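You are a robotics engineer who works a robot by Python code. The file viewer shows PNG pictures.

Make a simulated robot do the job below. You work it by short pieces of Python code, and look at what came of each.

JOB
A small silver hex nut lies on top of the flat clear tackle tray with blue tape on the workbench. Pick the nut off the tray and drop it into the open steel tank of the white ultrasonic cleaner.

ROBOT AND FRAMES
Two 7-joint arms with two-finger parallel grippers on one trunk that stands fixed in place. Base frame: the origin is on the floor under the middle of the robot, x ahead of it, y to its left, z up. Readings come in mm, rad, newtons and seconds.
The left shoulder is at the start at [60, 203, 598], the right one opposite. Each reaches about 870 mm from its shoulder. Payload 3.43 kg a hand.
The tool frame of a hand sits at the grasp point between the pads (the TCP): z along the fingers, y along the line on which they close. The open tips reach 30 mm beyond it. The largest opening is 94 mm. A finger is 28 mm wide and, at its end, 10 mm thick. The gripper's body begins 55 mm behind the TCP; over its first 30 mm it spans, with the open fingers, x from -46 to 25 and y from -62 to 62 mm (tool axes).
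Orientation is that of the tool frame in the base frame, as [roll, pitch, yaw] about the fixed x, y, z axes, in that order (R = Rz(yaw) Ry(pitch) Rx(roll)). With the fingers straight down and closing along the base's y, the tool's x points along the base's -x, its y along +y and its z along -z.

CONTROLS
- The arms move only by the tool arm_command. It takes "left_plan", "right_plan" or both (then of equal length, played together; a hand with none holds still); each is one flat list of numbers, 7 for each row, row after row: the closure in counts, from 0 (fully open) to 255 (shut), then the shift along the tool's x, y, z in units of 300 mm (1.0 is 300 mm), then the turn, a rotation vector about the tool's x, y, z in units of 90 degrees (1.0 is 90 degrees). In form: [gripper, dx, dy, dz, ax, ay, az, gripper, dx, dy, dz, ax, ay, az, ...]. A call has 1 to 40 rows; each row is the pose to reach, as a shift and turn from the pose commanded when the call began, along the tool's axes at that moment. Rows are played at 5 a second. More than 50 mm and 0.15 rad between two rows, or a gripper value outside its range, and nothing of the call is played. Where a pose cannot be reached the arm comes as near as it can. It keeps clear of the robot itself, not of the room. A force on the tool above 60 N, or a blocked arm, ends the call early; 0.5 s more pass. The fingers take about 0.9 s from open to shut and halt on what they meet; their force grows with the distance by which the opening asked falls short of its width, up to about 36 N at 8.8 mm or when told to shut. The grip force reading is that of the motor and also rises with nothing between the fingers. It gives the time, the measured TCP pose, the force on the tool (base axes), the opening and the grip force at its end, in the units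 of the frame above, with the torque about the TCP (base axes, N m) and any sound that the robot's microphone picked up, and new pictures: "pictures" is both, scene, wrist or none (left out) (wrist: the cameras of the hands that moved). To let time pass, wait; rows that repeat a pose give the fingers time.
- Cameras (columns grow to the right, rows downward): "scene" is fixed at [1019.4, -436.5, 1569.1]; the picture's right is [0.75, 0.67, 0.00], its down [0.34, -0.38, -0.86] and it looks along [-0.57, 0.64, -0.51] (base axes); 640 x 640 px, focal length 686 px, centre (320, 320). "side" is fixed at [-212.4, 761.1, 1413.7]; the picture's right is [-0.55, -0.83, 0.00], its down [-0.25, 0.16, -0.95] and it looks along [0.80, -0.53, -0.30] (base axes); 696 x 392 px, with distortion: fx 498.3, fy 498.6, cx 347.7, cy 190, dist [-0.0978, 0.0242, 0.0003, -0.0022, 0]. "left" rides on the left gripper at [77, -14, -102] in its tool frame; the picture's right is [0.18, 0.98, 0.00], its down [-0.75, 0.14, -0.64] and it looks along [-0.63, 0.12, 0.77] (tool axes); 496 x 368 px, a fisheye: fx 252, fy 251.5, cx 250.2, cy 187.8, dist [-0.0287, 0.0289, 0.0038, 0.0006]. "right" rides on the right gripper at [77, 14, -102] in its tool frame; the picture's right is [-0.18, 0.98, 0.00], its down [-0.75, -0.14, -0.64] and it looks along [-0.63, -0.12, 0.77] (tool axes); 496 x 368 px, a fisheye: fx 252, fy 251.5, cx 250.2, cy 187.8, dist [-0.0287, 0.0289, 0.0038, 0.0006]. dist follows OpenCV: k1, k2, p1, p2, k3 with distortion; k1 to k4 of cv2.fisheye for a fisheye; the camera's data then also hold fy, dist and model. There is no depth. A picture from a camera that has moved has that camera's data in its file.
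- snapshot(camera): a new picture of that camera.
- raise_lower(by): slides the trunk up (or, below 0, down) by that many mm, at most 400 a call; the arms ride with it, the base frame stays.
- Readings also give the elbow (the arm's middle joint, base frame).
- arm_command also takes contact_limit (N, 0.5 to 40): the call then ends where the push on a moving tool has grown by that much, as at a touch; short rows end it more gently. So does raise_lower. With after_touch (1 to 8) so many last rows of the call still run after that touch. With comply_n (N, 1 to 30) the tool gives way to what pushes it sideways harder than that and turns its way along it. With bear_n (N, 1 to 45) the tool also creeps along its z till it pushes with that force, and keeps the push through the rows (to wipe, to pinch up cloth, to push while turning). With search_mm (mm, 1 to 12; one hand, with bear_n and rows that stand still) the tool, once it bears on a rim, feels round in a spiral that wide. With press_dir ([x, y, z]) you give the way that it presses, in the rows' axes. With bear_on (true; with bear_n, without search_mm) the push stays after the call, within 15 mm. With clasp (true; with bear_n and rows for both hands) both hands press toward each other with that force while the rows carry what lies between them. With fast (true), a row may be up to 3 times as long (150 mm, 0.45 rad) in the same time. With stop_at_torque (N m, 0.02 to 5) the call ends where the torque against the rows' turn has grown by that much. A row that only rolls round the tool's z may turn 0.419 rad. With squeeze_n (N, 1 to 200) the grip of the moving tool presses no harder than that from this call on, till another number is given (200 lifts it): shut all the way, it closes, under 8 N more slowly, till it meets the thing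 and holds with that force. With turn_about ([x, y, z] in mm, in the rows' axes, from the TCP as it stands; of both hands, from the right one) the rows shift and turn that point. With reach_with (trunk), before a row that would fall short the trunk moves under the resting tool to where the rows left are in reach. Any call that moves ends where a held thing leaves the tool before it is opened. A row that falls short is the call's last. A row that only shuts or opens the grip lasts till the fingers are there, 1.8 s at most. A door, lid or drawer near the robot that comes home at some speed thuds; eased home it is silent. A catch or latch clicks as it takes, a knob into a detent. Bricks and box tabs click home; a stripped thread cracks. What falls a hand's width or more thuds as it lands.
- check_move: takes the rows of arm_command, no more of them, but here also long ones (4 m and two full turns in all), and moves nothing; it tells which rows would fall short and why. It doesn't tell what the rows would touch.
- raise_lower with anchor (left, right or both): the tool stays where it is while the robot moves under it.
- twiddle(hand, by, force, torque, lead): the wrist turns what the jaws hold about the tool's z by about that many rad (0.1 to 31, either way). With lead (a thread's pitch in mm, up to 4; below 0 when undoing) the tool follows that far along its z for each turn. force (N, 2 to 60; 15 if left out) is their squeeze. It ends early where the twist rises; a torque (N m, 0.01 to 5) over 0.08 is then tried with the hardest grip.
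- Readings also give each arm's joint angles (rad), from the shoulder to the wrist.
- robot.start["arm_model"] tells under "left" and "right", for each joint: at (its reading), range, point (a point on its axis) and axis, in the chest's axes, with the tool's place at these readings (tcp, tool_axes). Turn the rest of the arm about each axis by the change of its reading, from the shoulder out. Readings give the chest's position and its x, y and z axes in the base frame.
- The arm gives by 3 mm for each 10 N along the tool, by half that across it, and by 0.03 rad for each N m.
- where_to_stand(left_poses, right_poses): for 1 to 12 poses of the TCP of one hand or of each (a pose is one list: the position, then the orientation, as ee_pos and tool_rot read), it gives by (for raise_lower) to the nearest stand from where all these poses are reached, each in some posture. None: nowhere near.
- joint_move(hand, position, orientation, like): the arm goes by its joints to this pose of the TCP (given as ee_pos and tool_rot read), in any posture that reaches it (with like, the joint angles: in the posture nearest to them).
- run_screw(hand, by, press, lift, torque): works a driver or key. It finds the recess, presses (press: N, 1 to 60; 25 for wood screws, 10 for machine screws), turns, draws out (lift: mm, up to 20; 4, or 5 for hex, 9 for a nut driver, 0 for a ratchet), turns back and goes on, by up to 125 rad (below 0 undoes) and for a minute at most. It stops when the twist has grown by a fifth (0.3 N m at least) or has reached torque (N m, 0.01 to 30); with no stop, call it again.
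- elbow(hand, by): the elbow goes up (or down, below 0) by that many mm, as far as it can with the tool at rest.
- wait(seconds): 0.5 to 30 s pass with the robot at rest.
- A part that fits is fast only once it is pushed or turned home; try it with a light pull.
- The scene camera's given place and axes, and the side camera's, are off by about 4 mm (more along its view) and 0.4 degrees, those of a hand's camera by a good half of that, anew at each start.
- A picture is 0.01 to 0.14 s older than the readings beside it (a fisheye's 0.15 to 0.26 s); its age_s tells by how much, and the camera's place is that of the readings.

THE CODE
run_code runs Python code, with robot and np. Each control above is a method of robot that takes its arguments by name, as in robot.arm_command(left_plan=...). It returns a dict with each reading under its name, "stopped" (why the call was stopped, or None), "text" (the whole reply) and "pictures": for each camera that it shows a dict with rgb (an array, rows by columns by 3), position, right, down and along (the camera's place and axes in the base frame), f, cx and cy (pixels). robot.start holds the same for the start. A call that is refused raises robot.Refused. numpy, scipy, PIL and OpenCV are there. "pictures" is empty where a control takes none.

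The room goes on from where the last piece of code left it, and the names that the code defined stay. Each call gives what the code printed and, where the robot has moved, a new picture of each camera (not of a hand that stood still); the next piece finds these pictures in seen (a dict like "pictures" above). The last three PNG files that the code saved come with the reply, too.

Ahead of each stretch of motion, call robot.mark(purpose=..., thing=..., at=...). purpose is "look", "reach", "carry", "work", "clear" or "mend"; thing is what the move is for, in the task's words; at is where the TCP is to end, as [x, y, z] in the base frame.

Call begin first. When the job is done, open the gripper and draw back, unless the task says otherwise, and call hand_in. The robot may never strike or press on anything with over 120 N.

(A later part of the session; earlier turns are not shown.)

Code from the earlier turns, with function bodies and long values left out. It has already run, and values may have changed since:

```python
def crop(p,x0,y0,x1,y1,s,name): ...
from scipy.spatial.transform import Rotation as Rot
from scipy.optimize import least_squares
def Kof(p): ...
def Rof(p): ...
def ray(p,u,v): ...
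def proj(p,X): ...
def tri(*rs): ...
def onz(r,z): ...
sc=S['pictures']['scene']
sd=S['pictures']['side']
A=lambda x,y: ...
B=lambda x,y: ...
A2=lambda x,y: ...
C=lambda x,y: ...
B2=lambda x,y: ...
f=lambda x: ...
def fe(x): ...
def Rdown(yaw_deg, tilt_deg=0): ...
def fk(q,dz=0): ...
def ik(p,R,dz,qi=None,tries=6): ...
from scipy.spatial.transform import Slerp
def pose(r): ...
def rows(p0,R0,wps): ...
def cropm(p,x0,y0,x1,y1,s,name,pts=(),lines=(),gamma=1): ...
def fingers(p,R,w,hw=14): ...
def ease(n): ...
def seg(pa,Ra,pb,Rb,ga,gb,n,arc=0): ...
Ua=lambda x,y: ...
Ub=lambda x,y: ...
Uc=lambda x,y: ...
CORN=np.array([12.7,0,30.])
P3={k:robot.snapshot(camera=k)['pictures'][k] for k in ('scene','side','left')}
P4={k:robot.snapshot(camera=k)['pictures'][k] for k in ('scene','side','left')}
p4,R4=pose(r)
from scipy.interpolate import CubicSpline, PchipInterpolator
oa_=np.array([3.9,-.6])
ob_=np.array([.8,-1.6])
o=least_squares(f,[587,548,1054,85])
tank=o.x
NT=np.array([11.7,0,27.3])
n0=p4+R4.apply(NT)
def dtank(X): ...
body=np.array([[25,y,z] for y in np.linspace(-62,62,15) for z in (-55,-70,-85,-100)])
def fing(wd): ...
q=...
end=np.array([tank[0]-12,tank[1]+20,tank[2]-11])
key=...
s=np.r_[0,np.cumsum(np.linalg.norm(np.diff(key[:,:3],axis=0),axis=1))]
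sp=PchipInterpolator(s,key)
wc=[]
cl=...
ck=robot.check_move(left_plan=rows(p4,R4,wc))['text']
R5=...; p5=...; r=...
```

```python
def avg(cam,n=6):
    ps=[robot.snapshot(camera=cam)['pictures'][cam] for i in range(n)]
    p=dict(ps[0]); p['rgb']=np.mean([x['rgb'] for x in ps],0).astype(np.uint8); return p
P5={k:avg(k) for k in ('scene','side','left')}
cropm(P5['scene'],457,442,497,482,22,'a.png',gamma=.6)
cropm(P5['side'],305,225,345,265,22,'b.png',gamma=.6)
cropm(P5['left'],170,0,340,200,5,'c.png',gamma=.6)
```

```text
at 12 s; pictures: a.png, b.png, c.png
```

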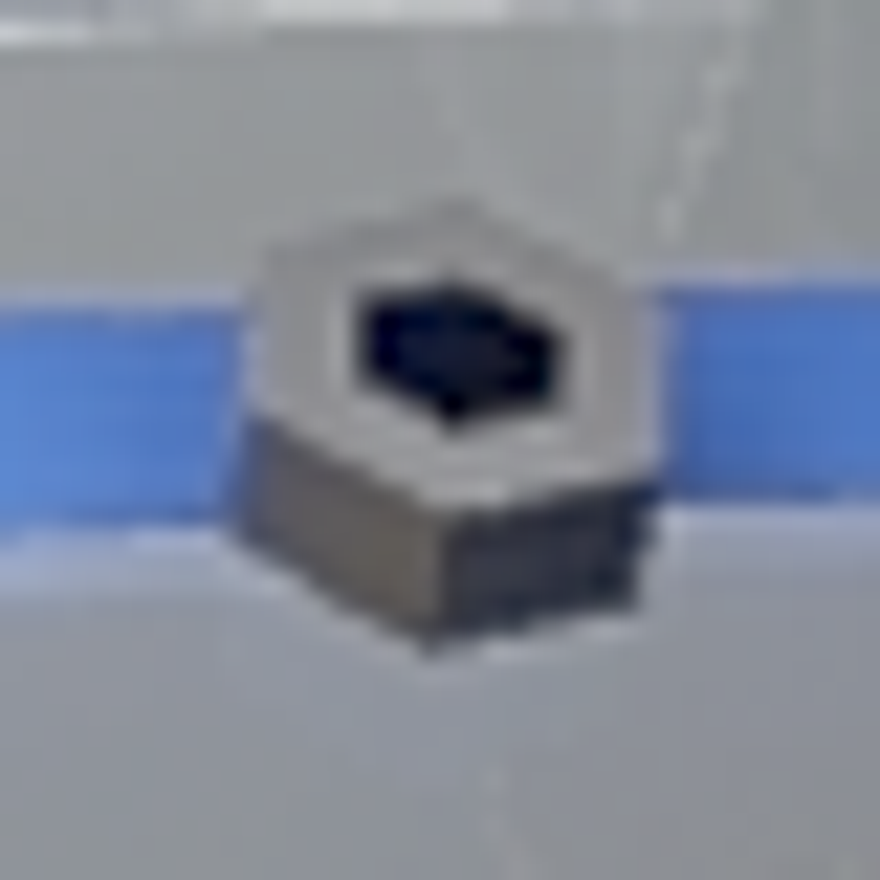

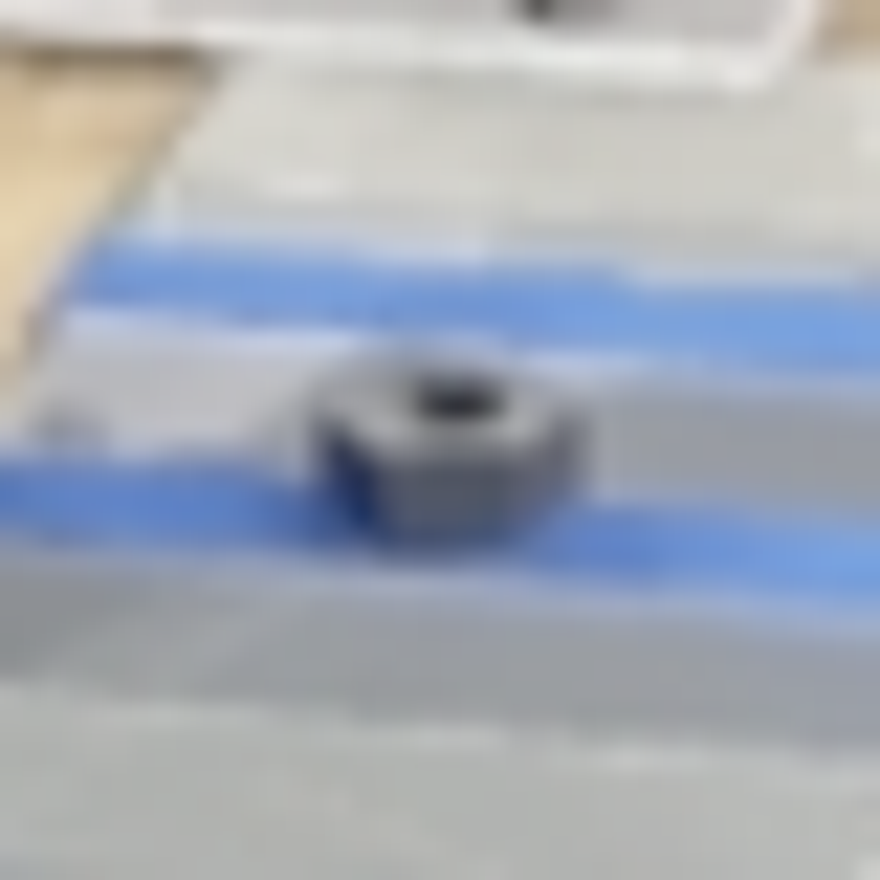

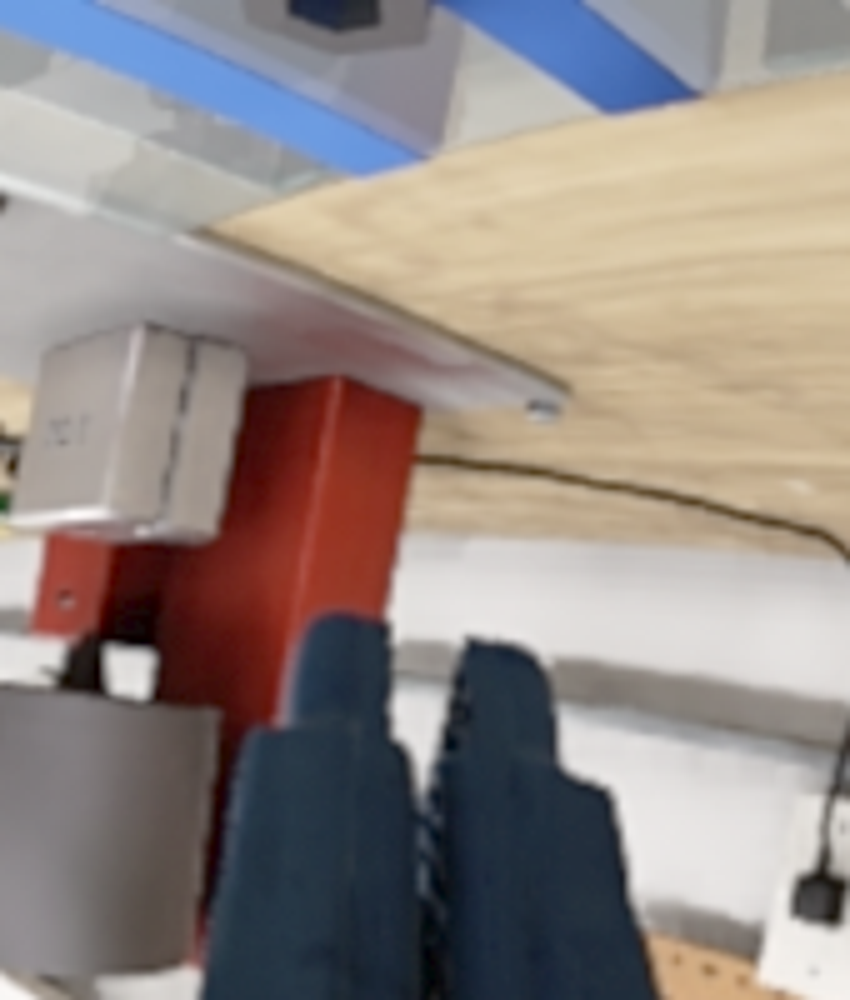

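```python
U5=lambda x,y:np.array([457+x/22-.5,442+y/22-.5])
vs=np.array([onz(ray(sc,*(U5(*q)-oa_)),947) for q in [(250,410),(255,250),(458,198),(660,305),(662,478),(445,515)]])
c=vs.mean(0);print(c)
for v in vs: print(np.linalg.norm(v-c),np.degrees(np.arctan2(*(v-c)[1::-1])))
print(tri(ray(sc,*(U5(457,355)-oa_)),ray(sd,*(np.array([305+452/22-.5,225+408/22-.5])-ob_))))
print({k:P5[k]['age_s'] for k in P5})
cropm(P5['scene'],435,330,520,410,12,'a.png',gamma=.6)
cropm(P5['left'],200,110,310,230,9,'b.png',gamma=.4)
cropm(P4['left'],200,100,310,220,9,'c.png',gamma=.4)
```

```text
[715.88 208.18 947.  ]
13.845677662629114 -119.3042809268596
14.010796114088382 178.797674826982
14.481382007853236 120.07714819677291
14.065389794356028 61.090591815327954
14.633589058778288 -3.381841724767458
13.888068724185034 -61.46469229517435
(array([714.67, 211.02, 944.6 ]), [0.0, 0.0])
{'scene': 0.026, 'side': 0.016, 'left': 0.208}
at 12 s; pictures: a.png, b.png, c.png
```

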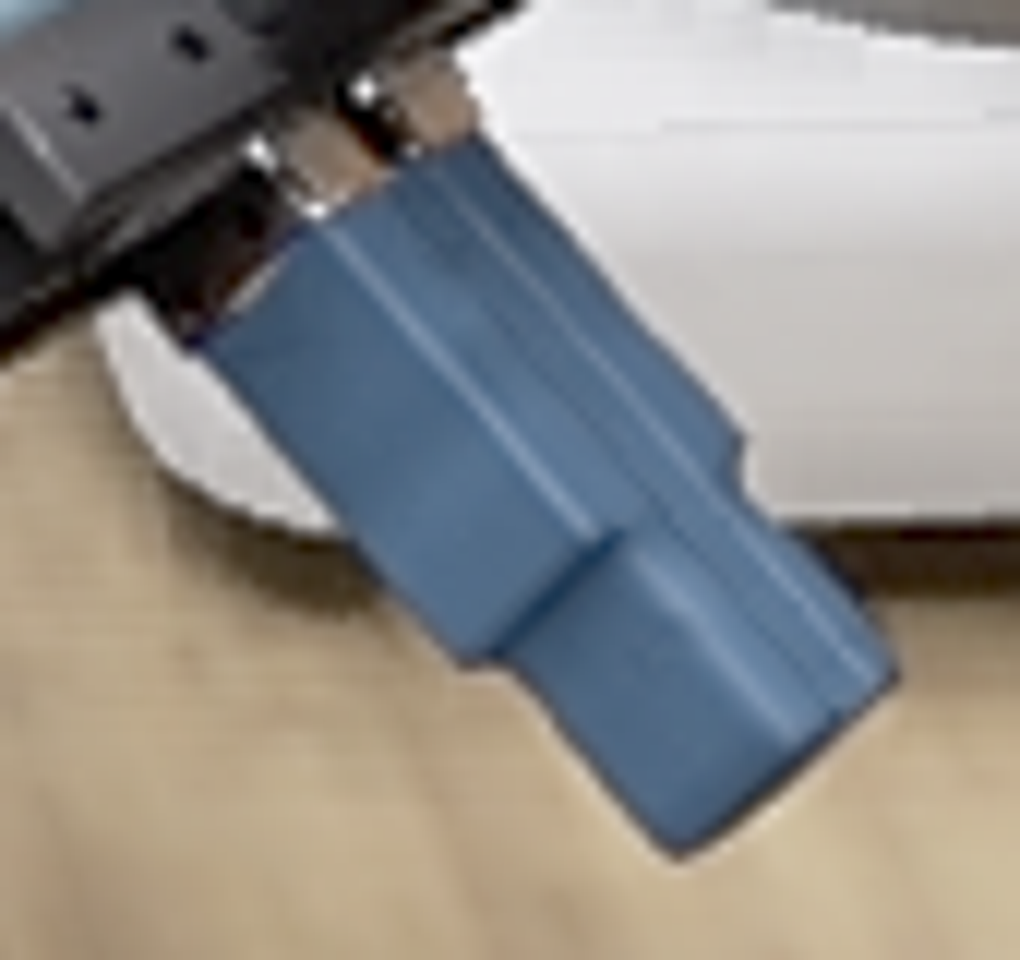

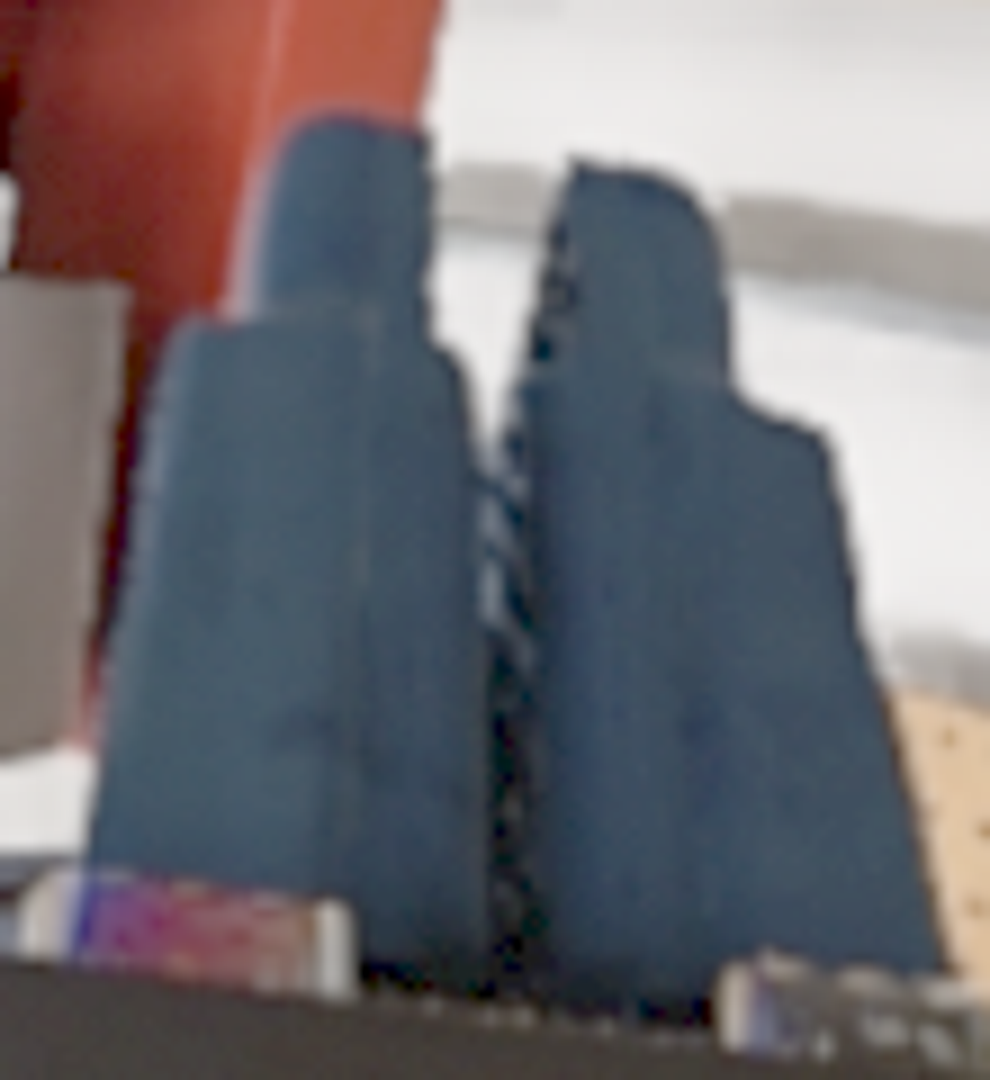

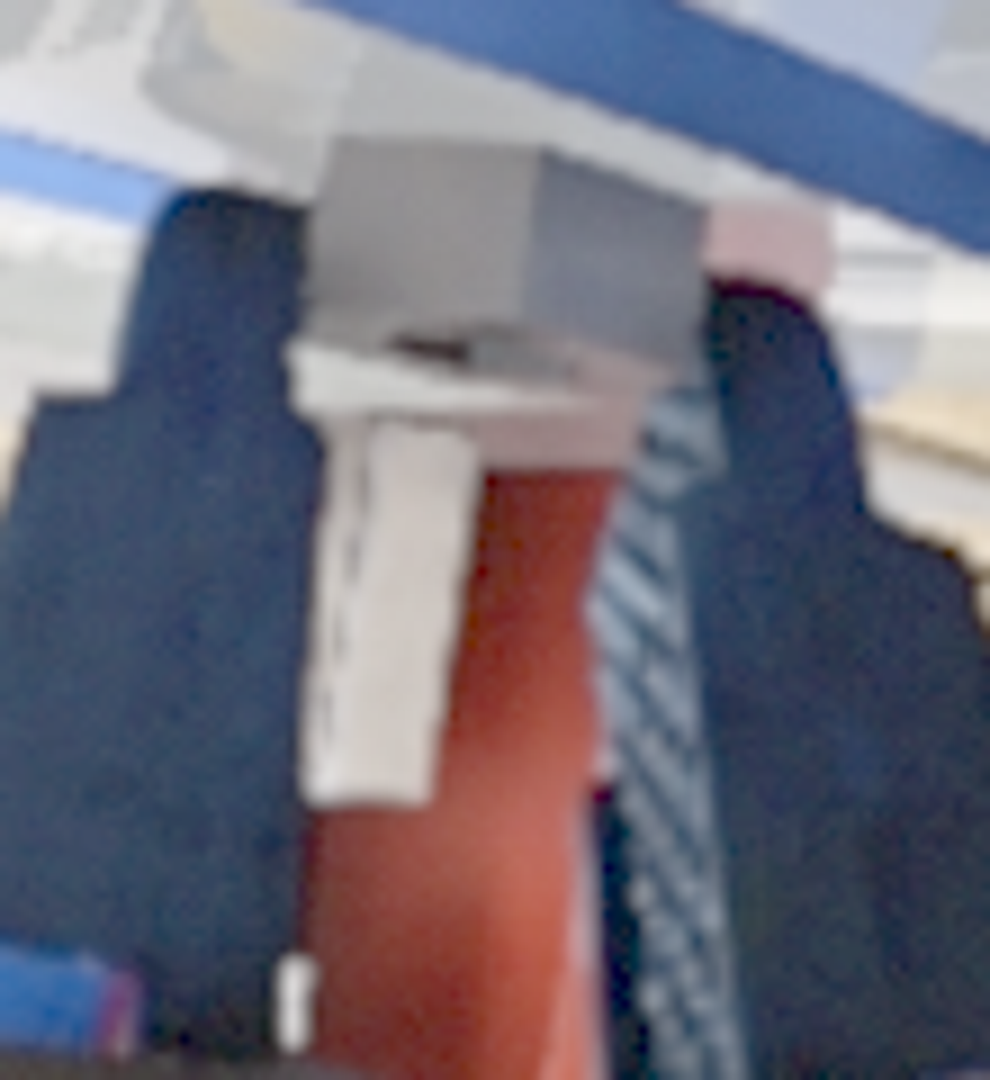

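```python
oc_=np.array([-.8,-6.2])
U6=lambda x,y:np.array([170+x/5-.5,y/5-.5])
for a,b in (((662,478),(343,55)),((660,305),(425,40)),((445,515),(243,15))):
    print(tri(ray(sc,*(U5(*a)-oa_)),ray(P5['left'],*(U6(*b)-oc_))))
nut=np.array([715.7,208.6,935.5])
YAW,TILT=-0.7,54
Rg=Rdown(YAW,TILT); hd=np.array([np.cos(np.radians(YAW)),np.sin(np.radians(YAW)),0]); lat=np.array([-hd[1],hd[0],0])
gp=nut+2.5*hd+[0,0,6]-Rg.apply(CORN); d=gp-p5; print(gp,d)
sl=Slerp([0,1],Rot.concatenate([R5,Rg]))
ea=np.r_[ease(7),1,1,1]; eb=ease(10)
w=[(115,p5+np.array([d[0]*a,d[1]*a,d[2]*b]),sl(min(1,a))) for a,b in zip(ea,eb)]
ck=robot.check_move(left_plan=rows(p5,R5,w))['text'];print(ck)
if 'every row' in ck:
    robot.mark(purpose="mend",thing="small silver hex nut that slipped back onto the tray",at=[float(x) for x in gp-[0,0,6]])
    r=robot.arm_command(left_plan=rows(p5,R5,w)); print(r['text'])
    P6={k:avg(k,4) for k in ('scene','left')}
    p6,R6=pose(r); w6=r['left_width']; print(p6+R6.apply(CORN))
    cropm(P6['scene'],440,425,515,500,12,'a.png',gamma=.6)
    cropm(P6['left'],195,85,315,175,9,'c.png',gamma=.5)
```

```text
(array([730.68, 209.15, 946.95]), [1.4, 1.4])
(array([723.03, 221.11, 947.52]), [0.9, 0.9])
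(array([722.53, 196.74, 946.81]), [0.5, 0.5])
[701.4  208.77 969.41] [  6.4  -27.43 -83.49]
every row is in reach
t: 14.7
left_ee_pos: [701.7, 209.7, 968.8]
left_tool_rot: [-3.139, 0.944, 3.127]
left_wrist_force: [0.4, 0.0, 0.0]
left_wrist_torque: [-0.02, 0.03, 0.0]
left_width: 51.0
left_grip_force: 0.0
left_joint angles: [-0.471, 0.473, -0.375, 0.956, -0.267, 0.841, 0.103]
left_elbow: [234.6, 231.8, 988.8]
right_ee_pos: [424.5, -202.9, 952.0]
right_tool_rot: [3.141, -0.002, -3.141]
right_wrist_force: [0.2, 0.3, -1.0]
right_wrist_torque: [0.0, 0.03, 0.02]
right_width: 94.0
right_grip_force: 0.1
right_joint angles: [-0.379, 0.175, 0.047, 1.171, -0.349, 1.925, 0.325]
right_elbow: [149.9, -281.5, 1018.4]
left joints allow a turn about the tool's z of: [3.316, -3.316]
trunk travel left (down, up): [-248.0, 2.0]
chest position: [0.7, 0.2, 692.0]
chest axes: [[1.0, 0.0, -0.0024], [0.0, 1.0, 0.0001], [0.0024, -0.0001, 1.0]]
[718.55 209.38 940.92]
at 15 s; pictures: scene, left, side, a.png, c.png
```

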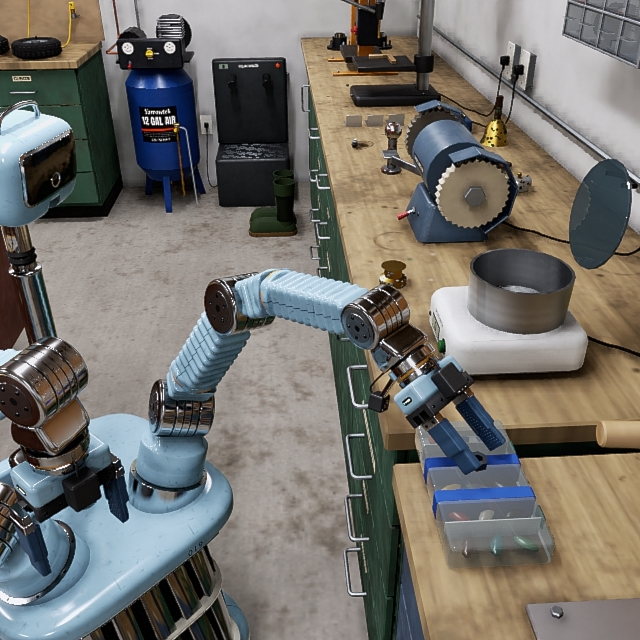

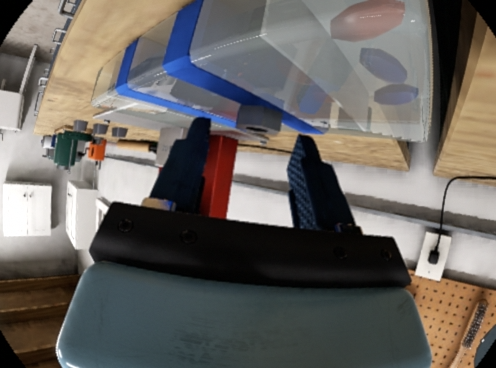

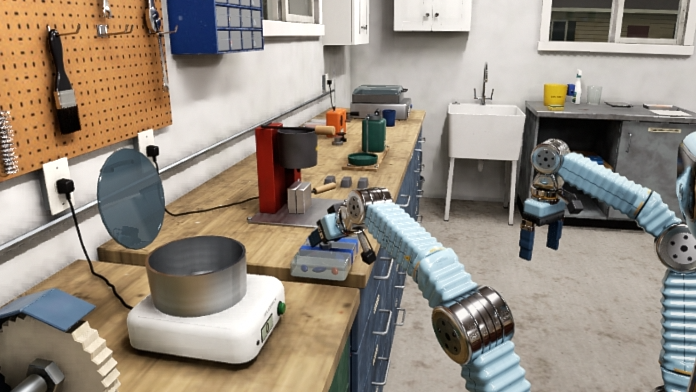

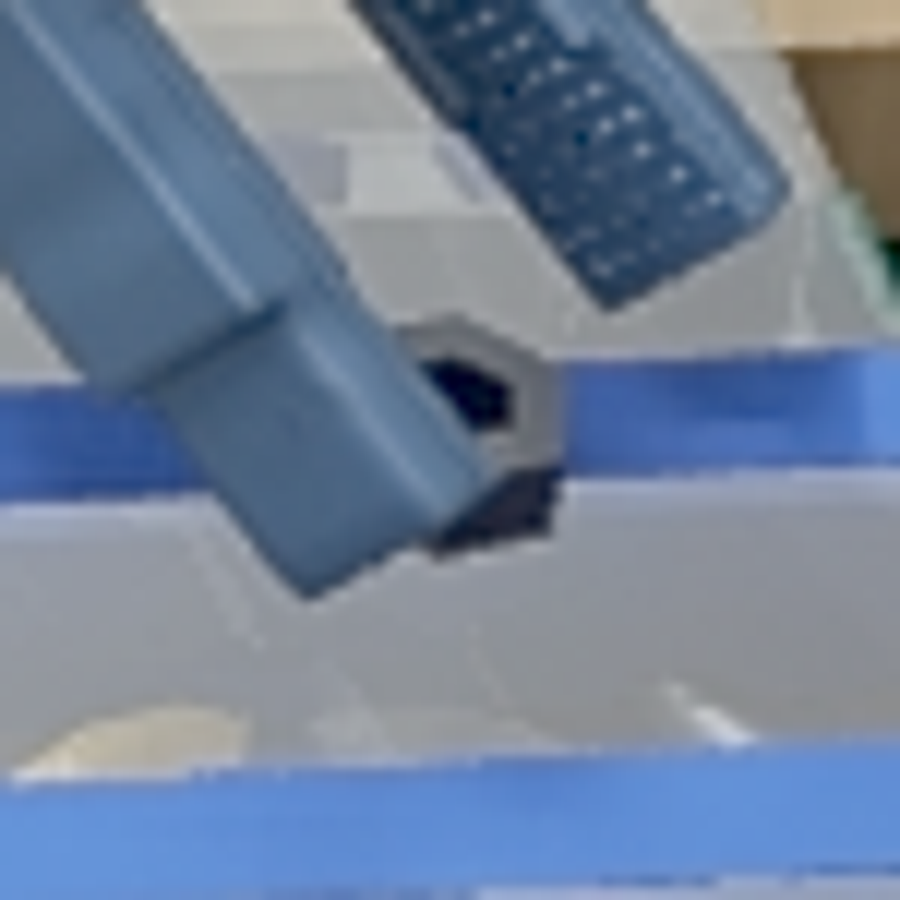

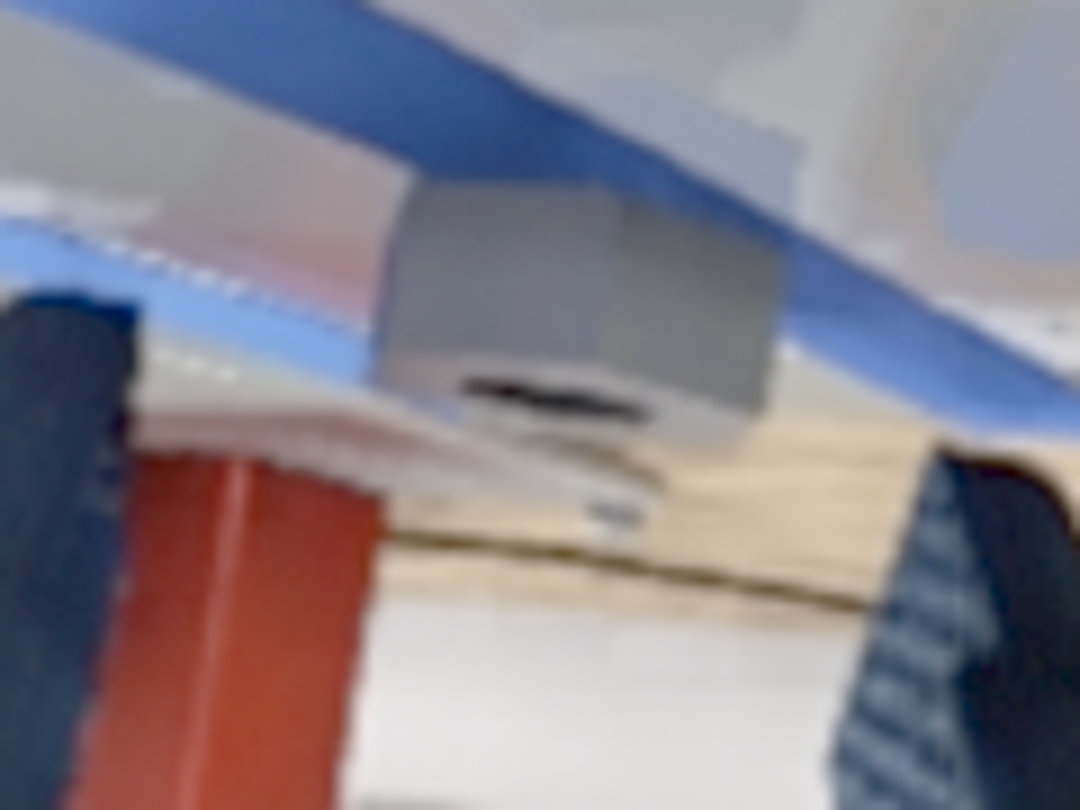

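```python
Va=lambda x,y:np.array([440+x/12-.5,425+y/12-.5])-oa_;Vc=lambda x,y:np.array([195+x/9-.5,85+y/9-.5])-oc_
cp=tri(ray(sc,*Va(610,310)),ray(P6['left'],*Vc(938,450)));cm=tri(ray(sc,*Va(355,558)),ray(P6['left'],*Vc(138,305)))
nt=tri(ray(sc,*(U5(457,355)-oa_)),ray(P6['left'],*Vc(557,397)))
print(cp,cm,nt,(cp[0]+cm[0])/2-nt[0])
# first grasp
Wa=lambda x,y:np.array([430+x/9-.5,420+y/9-.5])-oa_;Wc=lambda x,y:np.array([170+x/6-.5,80+y/6-.5])-oc_
cp=tri(ray(sc,*Wa(592,421)),ray(P3['left'],*Wc(797,336)));cm=tri(ray(sc,*Wa(303,585)),ray(P3['left'],*Wc(222,220)))
nt=tri(ray(sc,*Wa(448,452)),ray(P3['left'],*Wc(510,360)))
print(cp,cm,nt,(cp[0]+cm[0])/2-nt[0])
```

```text
(array([719.48, 237.13, 943.06]), [0.2, 0.2]) (array([718.93, 183.73, 942.52]), [0.2, 0.2]) (array([714.76, 210.88, 944.86]), [0.1, 0.1]) [ 4.45 -0.45 -2.06]
(array([737.82, 219.62, 938.19]), [0.5, 0.5]) (array([723.34, 163.59, 936.44]), [0.1, 0.1]) (array([729.06, 192.26, 945.85]), [0.5, 0.5]) [ 1.53 -0.66 -8.54]
at 15 s; pictures: none, as the robot has not moved
```

```python
dh=-1.8*hd+0.4*lat
w=[(115,p6+dh*a-[0,0,z],R6) for a,z in ((.5,2.5),(1,5),(1,6.8),(1,7.8),(1,8.6),(1,9.3),(1,10),(1,10.7),(1,11.4),(1,12.1))]
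pl=rows(p6,R6,w)+rows(p6,R6,[(115,p6+[0,0,0.8],R6)])
r=robot.arm_command(left_plan=pl,contact_limit=2.5,after_touch=1); print(r['text'])
P7={k:avg(k,4) for k in ('scene','left')}
p7,R7=pose(r); print(p7+R7.apply(CORN))
cropm(P7['scene'],440,425,515,500,12,'a.png',gamma=.6)
cropm(P7['left'],195,85,315,175,9,'c.png',gamma=.5)
```

```text
t: 16.8
left_ee_pos: [701.8, 209.3, 975.1]
left_tool_rot: [-3.14, 0.942, 3.127]
left_wrist_force: [0.6, -0.4, 0.7]
left_wrist_torque: [0.02, 0.04, -0.03]
left_width: 51.0
left_grip_force: 0.1
left_joint angles: [-0.468, 0.478, -0.372, 0.927, -0.264, 0.866, 0.098]
left_elbow: [230.3, 233.2, 988.1]
right_ee_pos: [424.6, -203.0, 952.0]
right_tool_rot: [3.141, -0.002, -3.141]
right_wrist_force: [-0.1, 0.8, 0.7]
right_wrist_torque: [0.01, 0.04, 0.0]
right_width: 94.0
right_grip_force: 0.1
right_joint angles: [-0.379, 0.175, 0.047, 1.171, -0.349, 1.925, 0.325]
right_elbow: [149.9, -281.5, 1018.4]
left joints allow a turn about the tool's z of: [3.316, -3.316]
a touch in row 6; it went on from row 11
trunk travel left (down, up): [-248.0, 2.0]
chest position: [0.7, 0.1, 692.0]
chest axes: [[1.0, 0.0, -0.0024], [0.0, 1.0, 0.0001], [0.0024, -0.0001, 1.0]]
[718.59 209.01 947.18]
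at 17 s; pictures: scene, left, side, a.png, c.png
```

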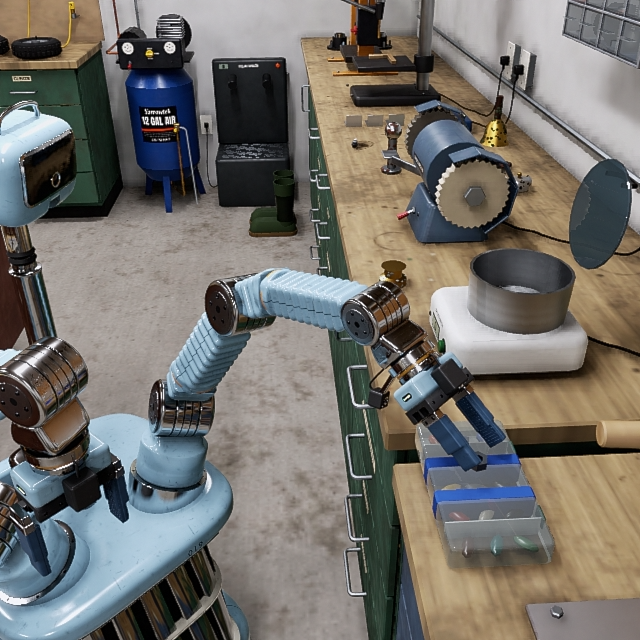

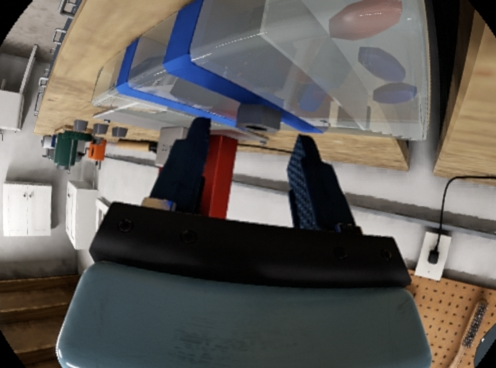

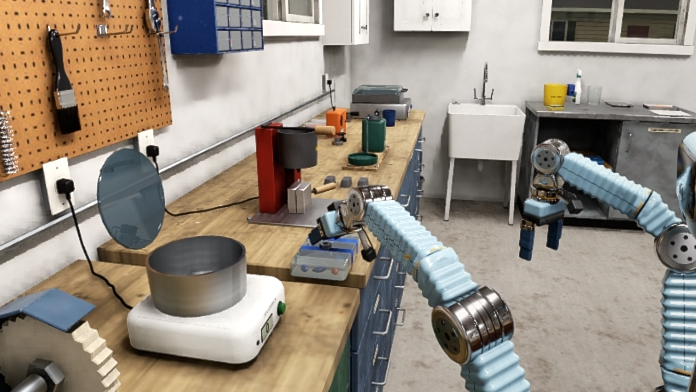

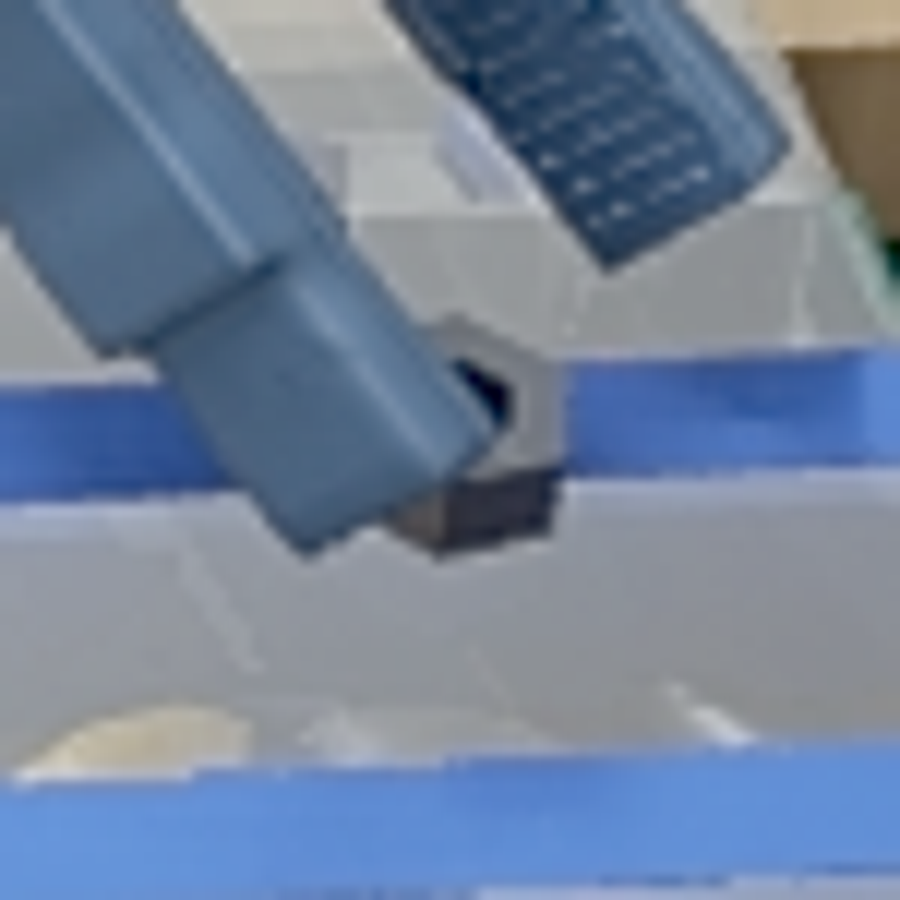

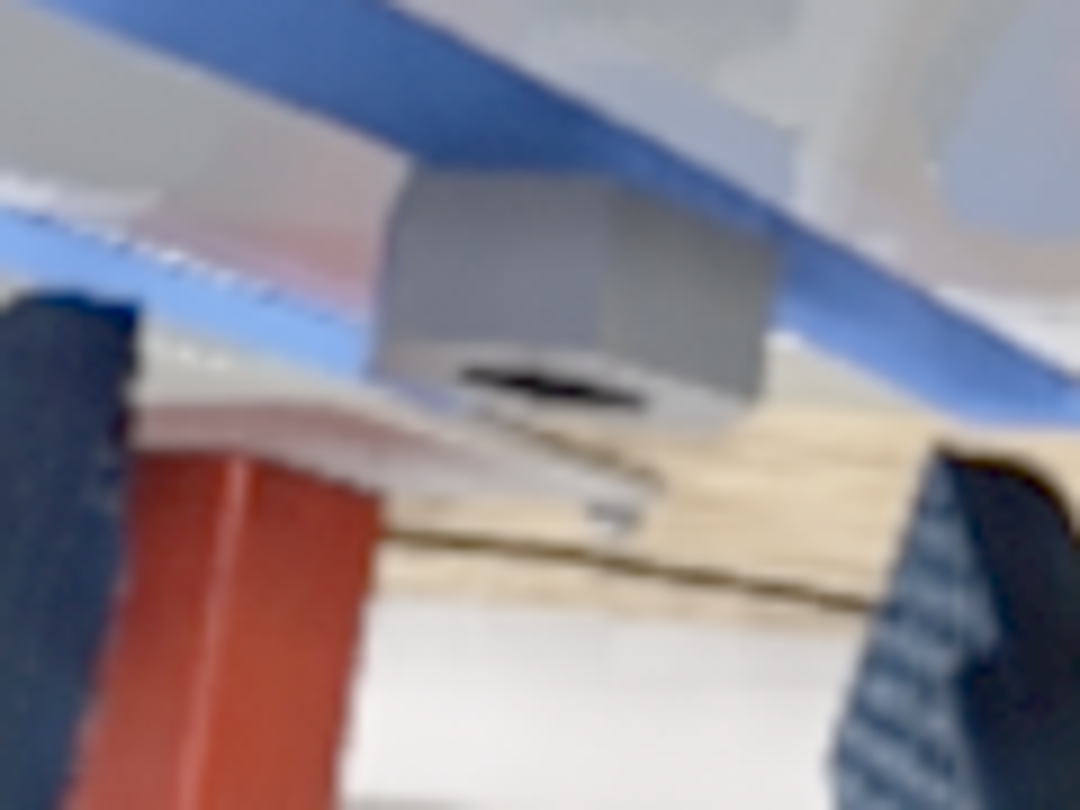

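```python
dh=-1.8*hd+0.2*lat
w=[(g,p7+dh*a-[0,0,12.4*a],R7) for g,a in ((120,.3),(130,.68),(140,.92),(145,1),(255,1))]
r=robot.arm_command(left_plan=rows(p7,R7,w),squeeze_n=32); print(r['text'])
P8={k:avg(k,4) for k in ('scene','left')}
p8,R8=pose(r); print(p8+R8.apply(CORN))
cropm(P8['scene'],440,425,515,500,12,'a.png',gamma=.6)
cropm(P8['left'],195,85,315,175,9,'c.png',gamma=.5)
```

```text
t: 19.0
left_ee_pos: [699.3, 209.5, 963.1]
left_tool_rot: [-3.141, 0.94, 3.123]
left_wrist_force: [1.2, 0.0, 1.5]
left_wrist_torque: [0.01, -0.03, 0.0]
left_width: 22.8
left_grip_force: 31.7
left_joint angles: [-0.482, 0.456, -0.38, 1.0, -0.281, 0.819, 0.115]
left_elbow: [226.6, 235.5, 992.2]
right_ee_pos: [424.4, -203.0, 952.1]
right_tool_rot: [3.141, -0.002, -3.141]
right_wrist_force: [0.5, -1.0, 0.2]
right_wrist_torque: [0.02, 0.02, 0.02]
right_width: 94.0
right_grip_force: 0.0
right_joint angles: [-0.379, 0.175, 0.047, 1.171, -0.349, 1.925, 0.325]
right_elbow: [149.9, -281.5, 1018.4]
left joints allow a turn about the tool's z of: [3.316, -3.316]
trunk travel left (down, up): [-248.0, 2.0]
chest position: [0.6, 0.1, 692.1]
chest axes: [[1.0, 0.0, -0.0023], [0.0, 1.0, 0.0001], [0.0023, -0.0001, 1.0]]
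[716.03 209.17 935.15]
at 19 s; pictures: scene, left, side, a.png, c.png
```

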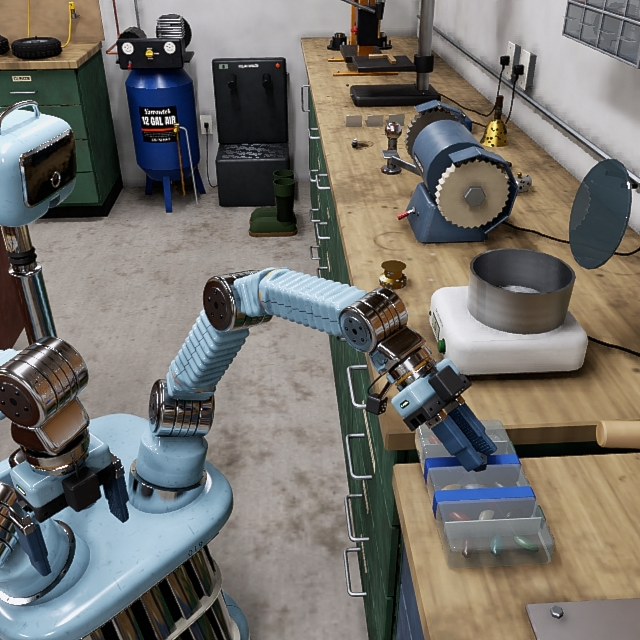

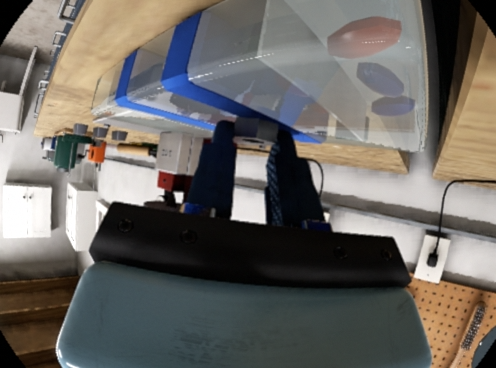

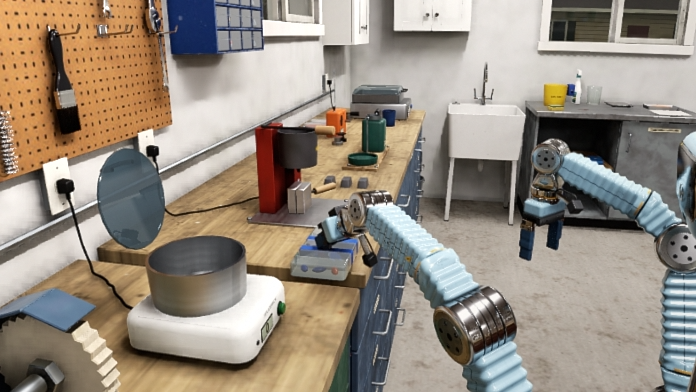

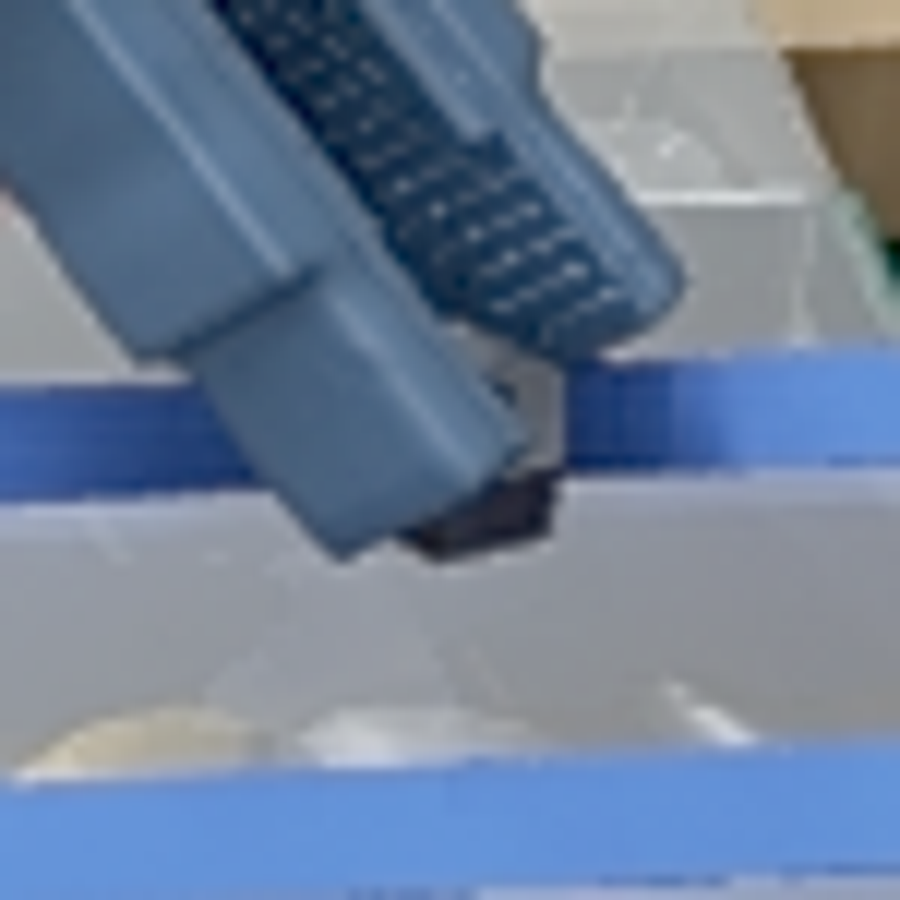

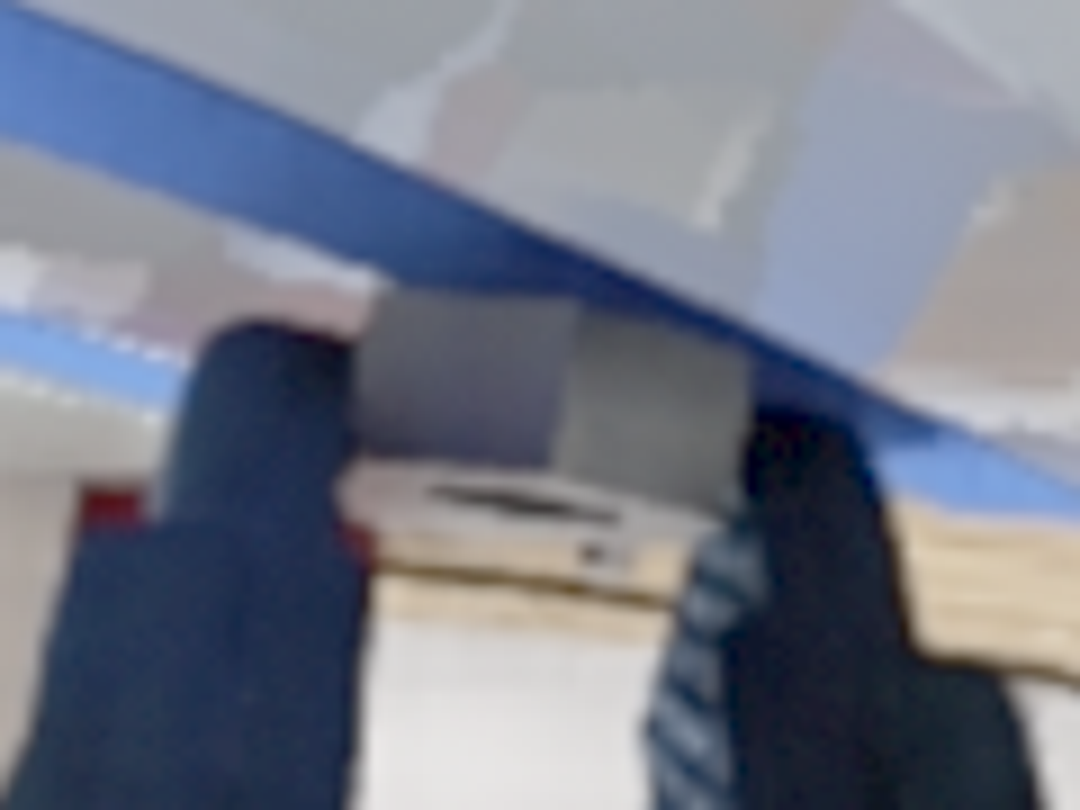

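```python
w=[(255,p8+np.array([-2,2,20])*a,R8) for a in ease(6)]
robot.mark(purpose="carry",thing="small silver hex nut to the open steel tank of the ultrasonic cleaner",at=[float(x) for x in wc[-1][1]])
r=robot.arm_command(left_plan=rows(p8,R8,w)); print(r['text'])
P9={k:avg(k,4) for k in ('scene','left')}
p9,R9=pose(r); print(p9+R9.apply(CORN))
cropm(P9['scene'],440,415,515,490,12,'a.png',gamma=.6)
cropm(P9['left'],195,85,315,175,9,'c.png',gamma=.5)
```

```text
t: 20.5
left_ee_pos: [697.7, 211.0, 984.0]
left_tool_rot: [-3.141, 0.94, 3.126]
left_wrist_force: [0.2, 0.5, -0.5]
left_wrist_torque: [0.01, 0.01, 0.0]
left_width: 22.8
left_grip_force: 31.7
left_joint angles: [-0.464, 0.478, -0.367, 0.895, -0.26, 0.899, 0.087]
left_elbow: [235.8, 232.8, 989.6]
right_ee_pos: [424.5, -203.0, 952.1]
right_tool_rot: [3.141, -0.002, -3.141]
right_wrist_force: [-0.3, 0.2, -0.8]
right_wrist_torque: [0.0, -0.02, -0.01]
right_width: 94.0
right_grip_force: 0.0
right_joint angles: [-0.379, 0.173, 0.047, 1.171, -0.349, 1.925, 0.325]
right_elbow: [149.9, -281.5, 1018.4]
left joints allow a turn about the tool's z of: [3.316, -3.142]
trunk travel left (down, up): [-248.0, 2.0]
chest position: [0.7, 0.1, 692.0]
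chest axes: [[1.0, 0.0, -0.0024], [0.0, 1.0, 0.0001], [0.0024, -0.0001, 1.0]]
[714.43 210.72 956.05]
at 21 s; pictures: scene, left, side, a.png, c.png
```

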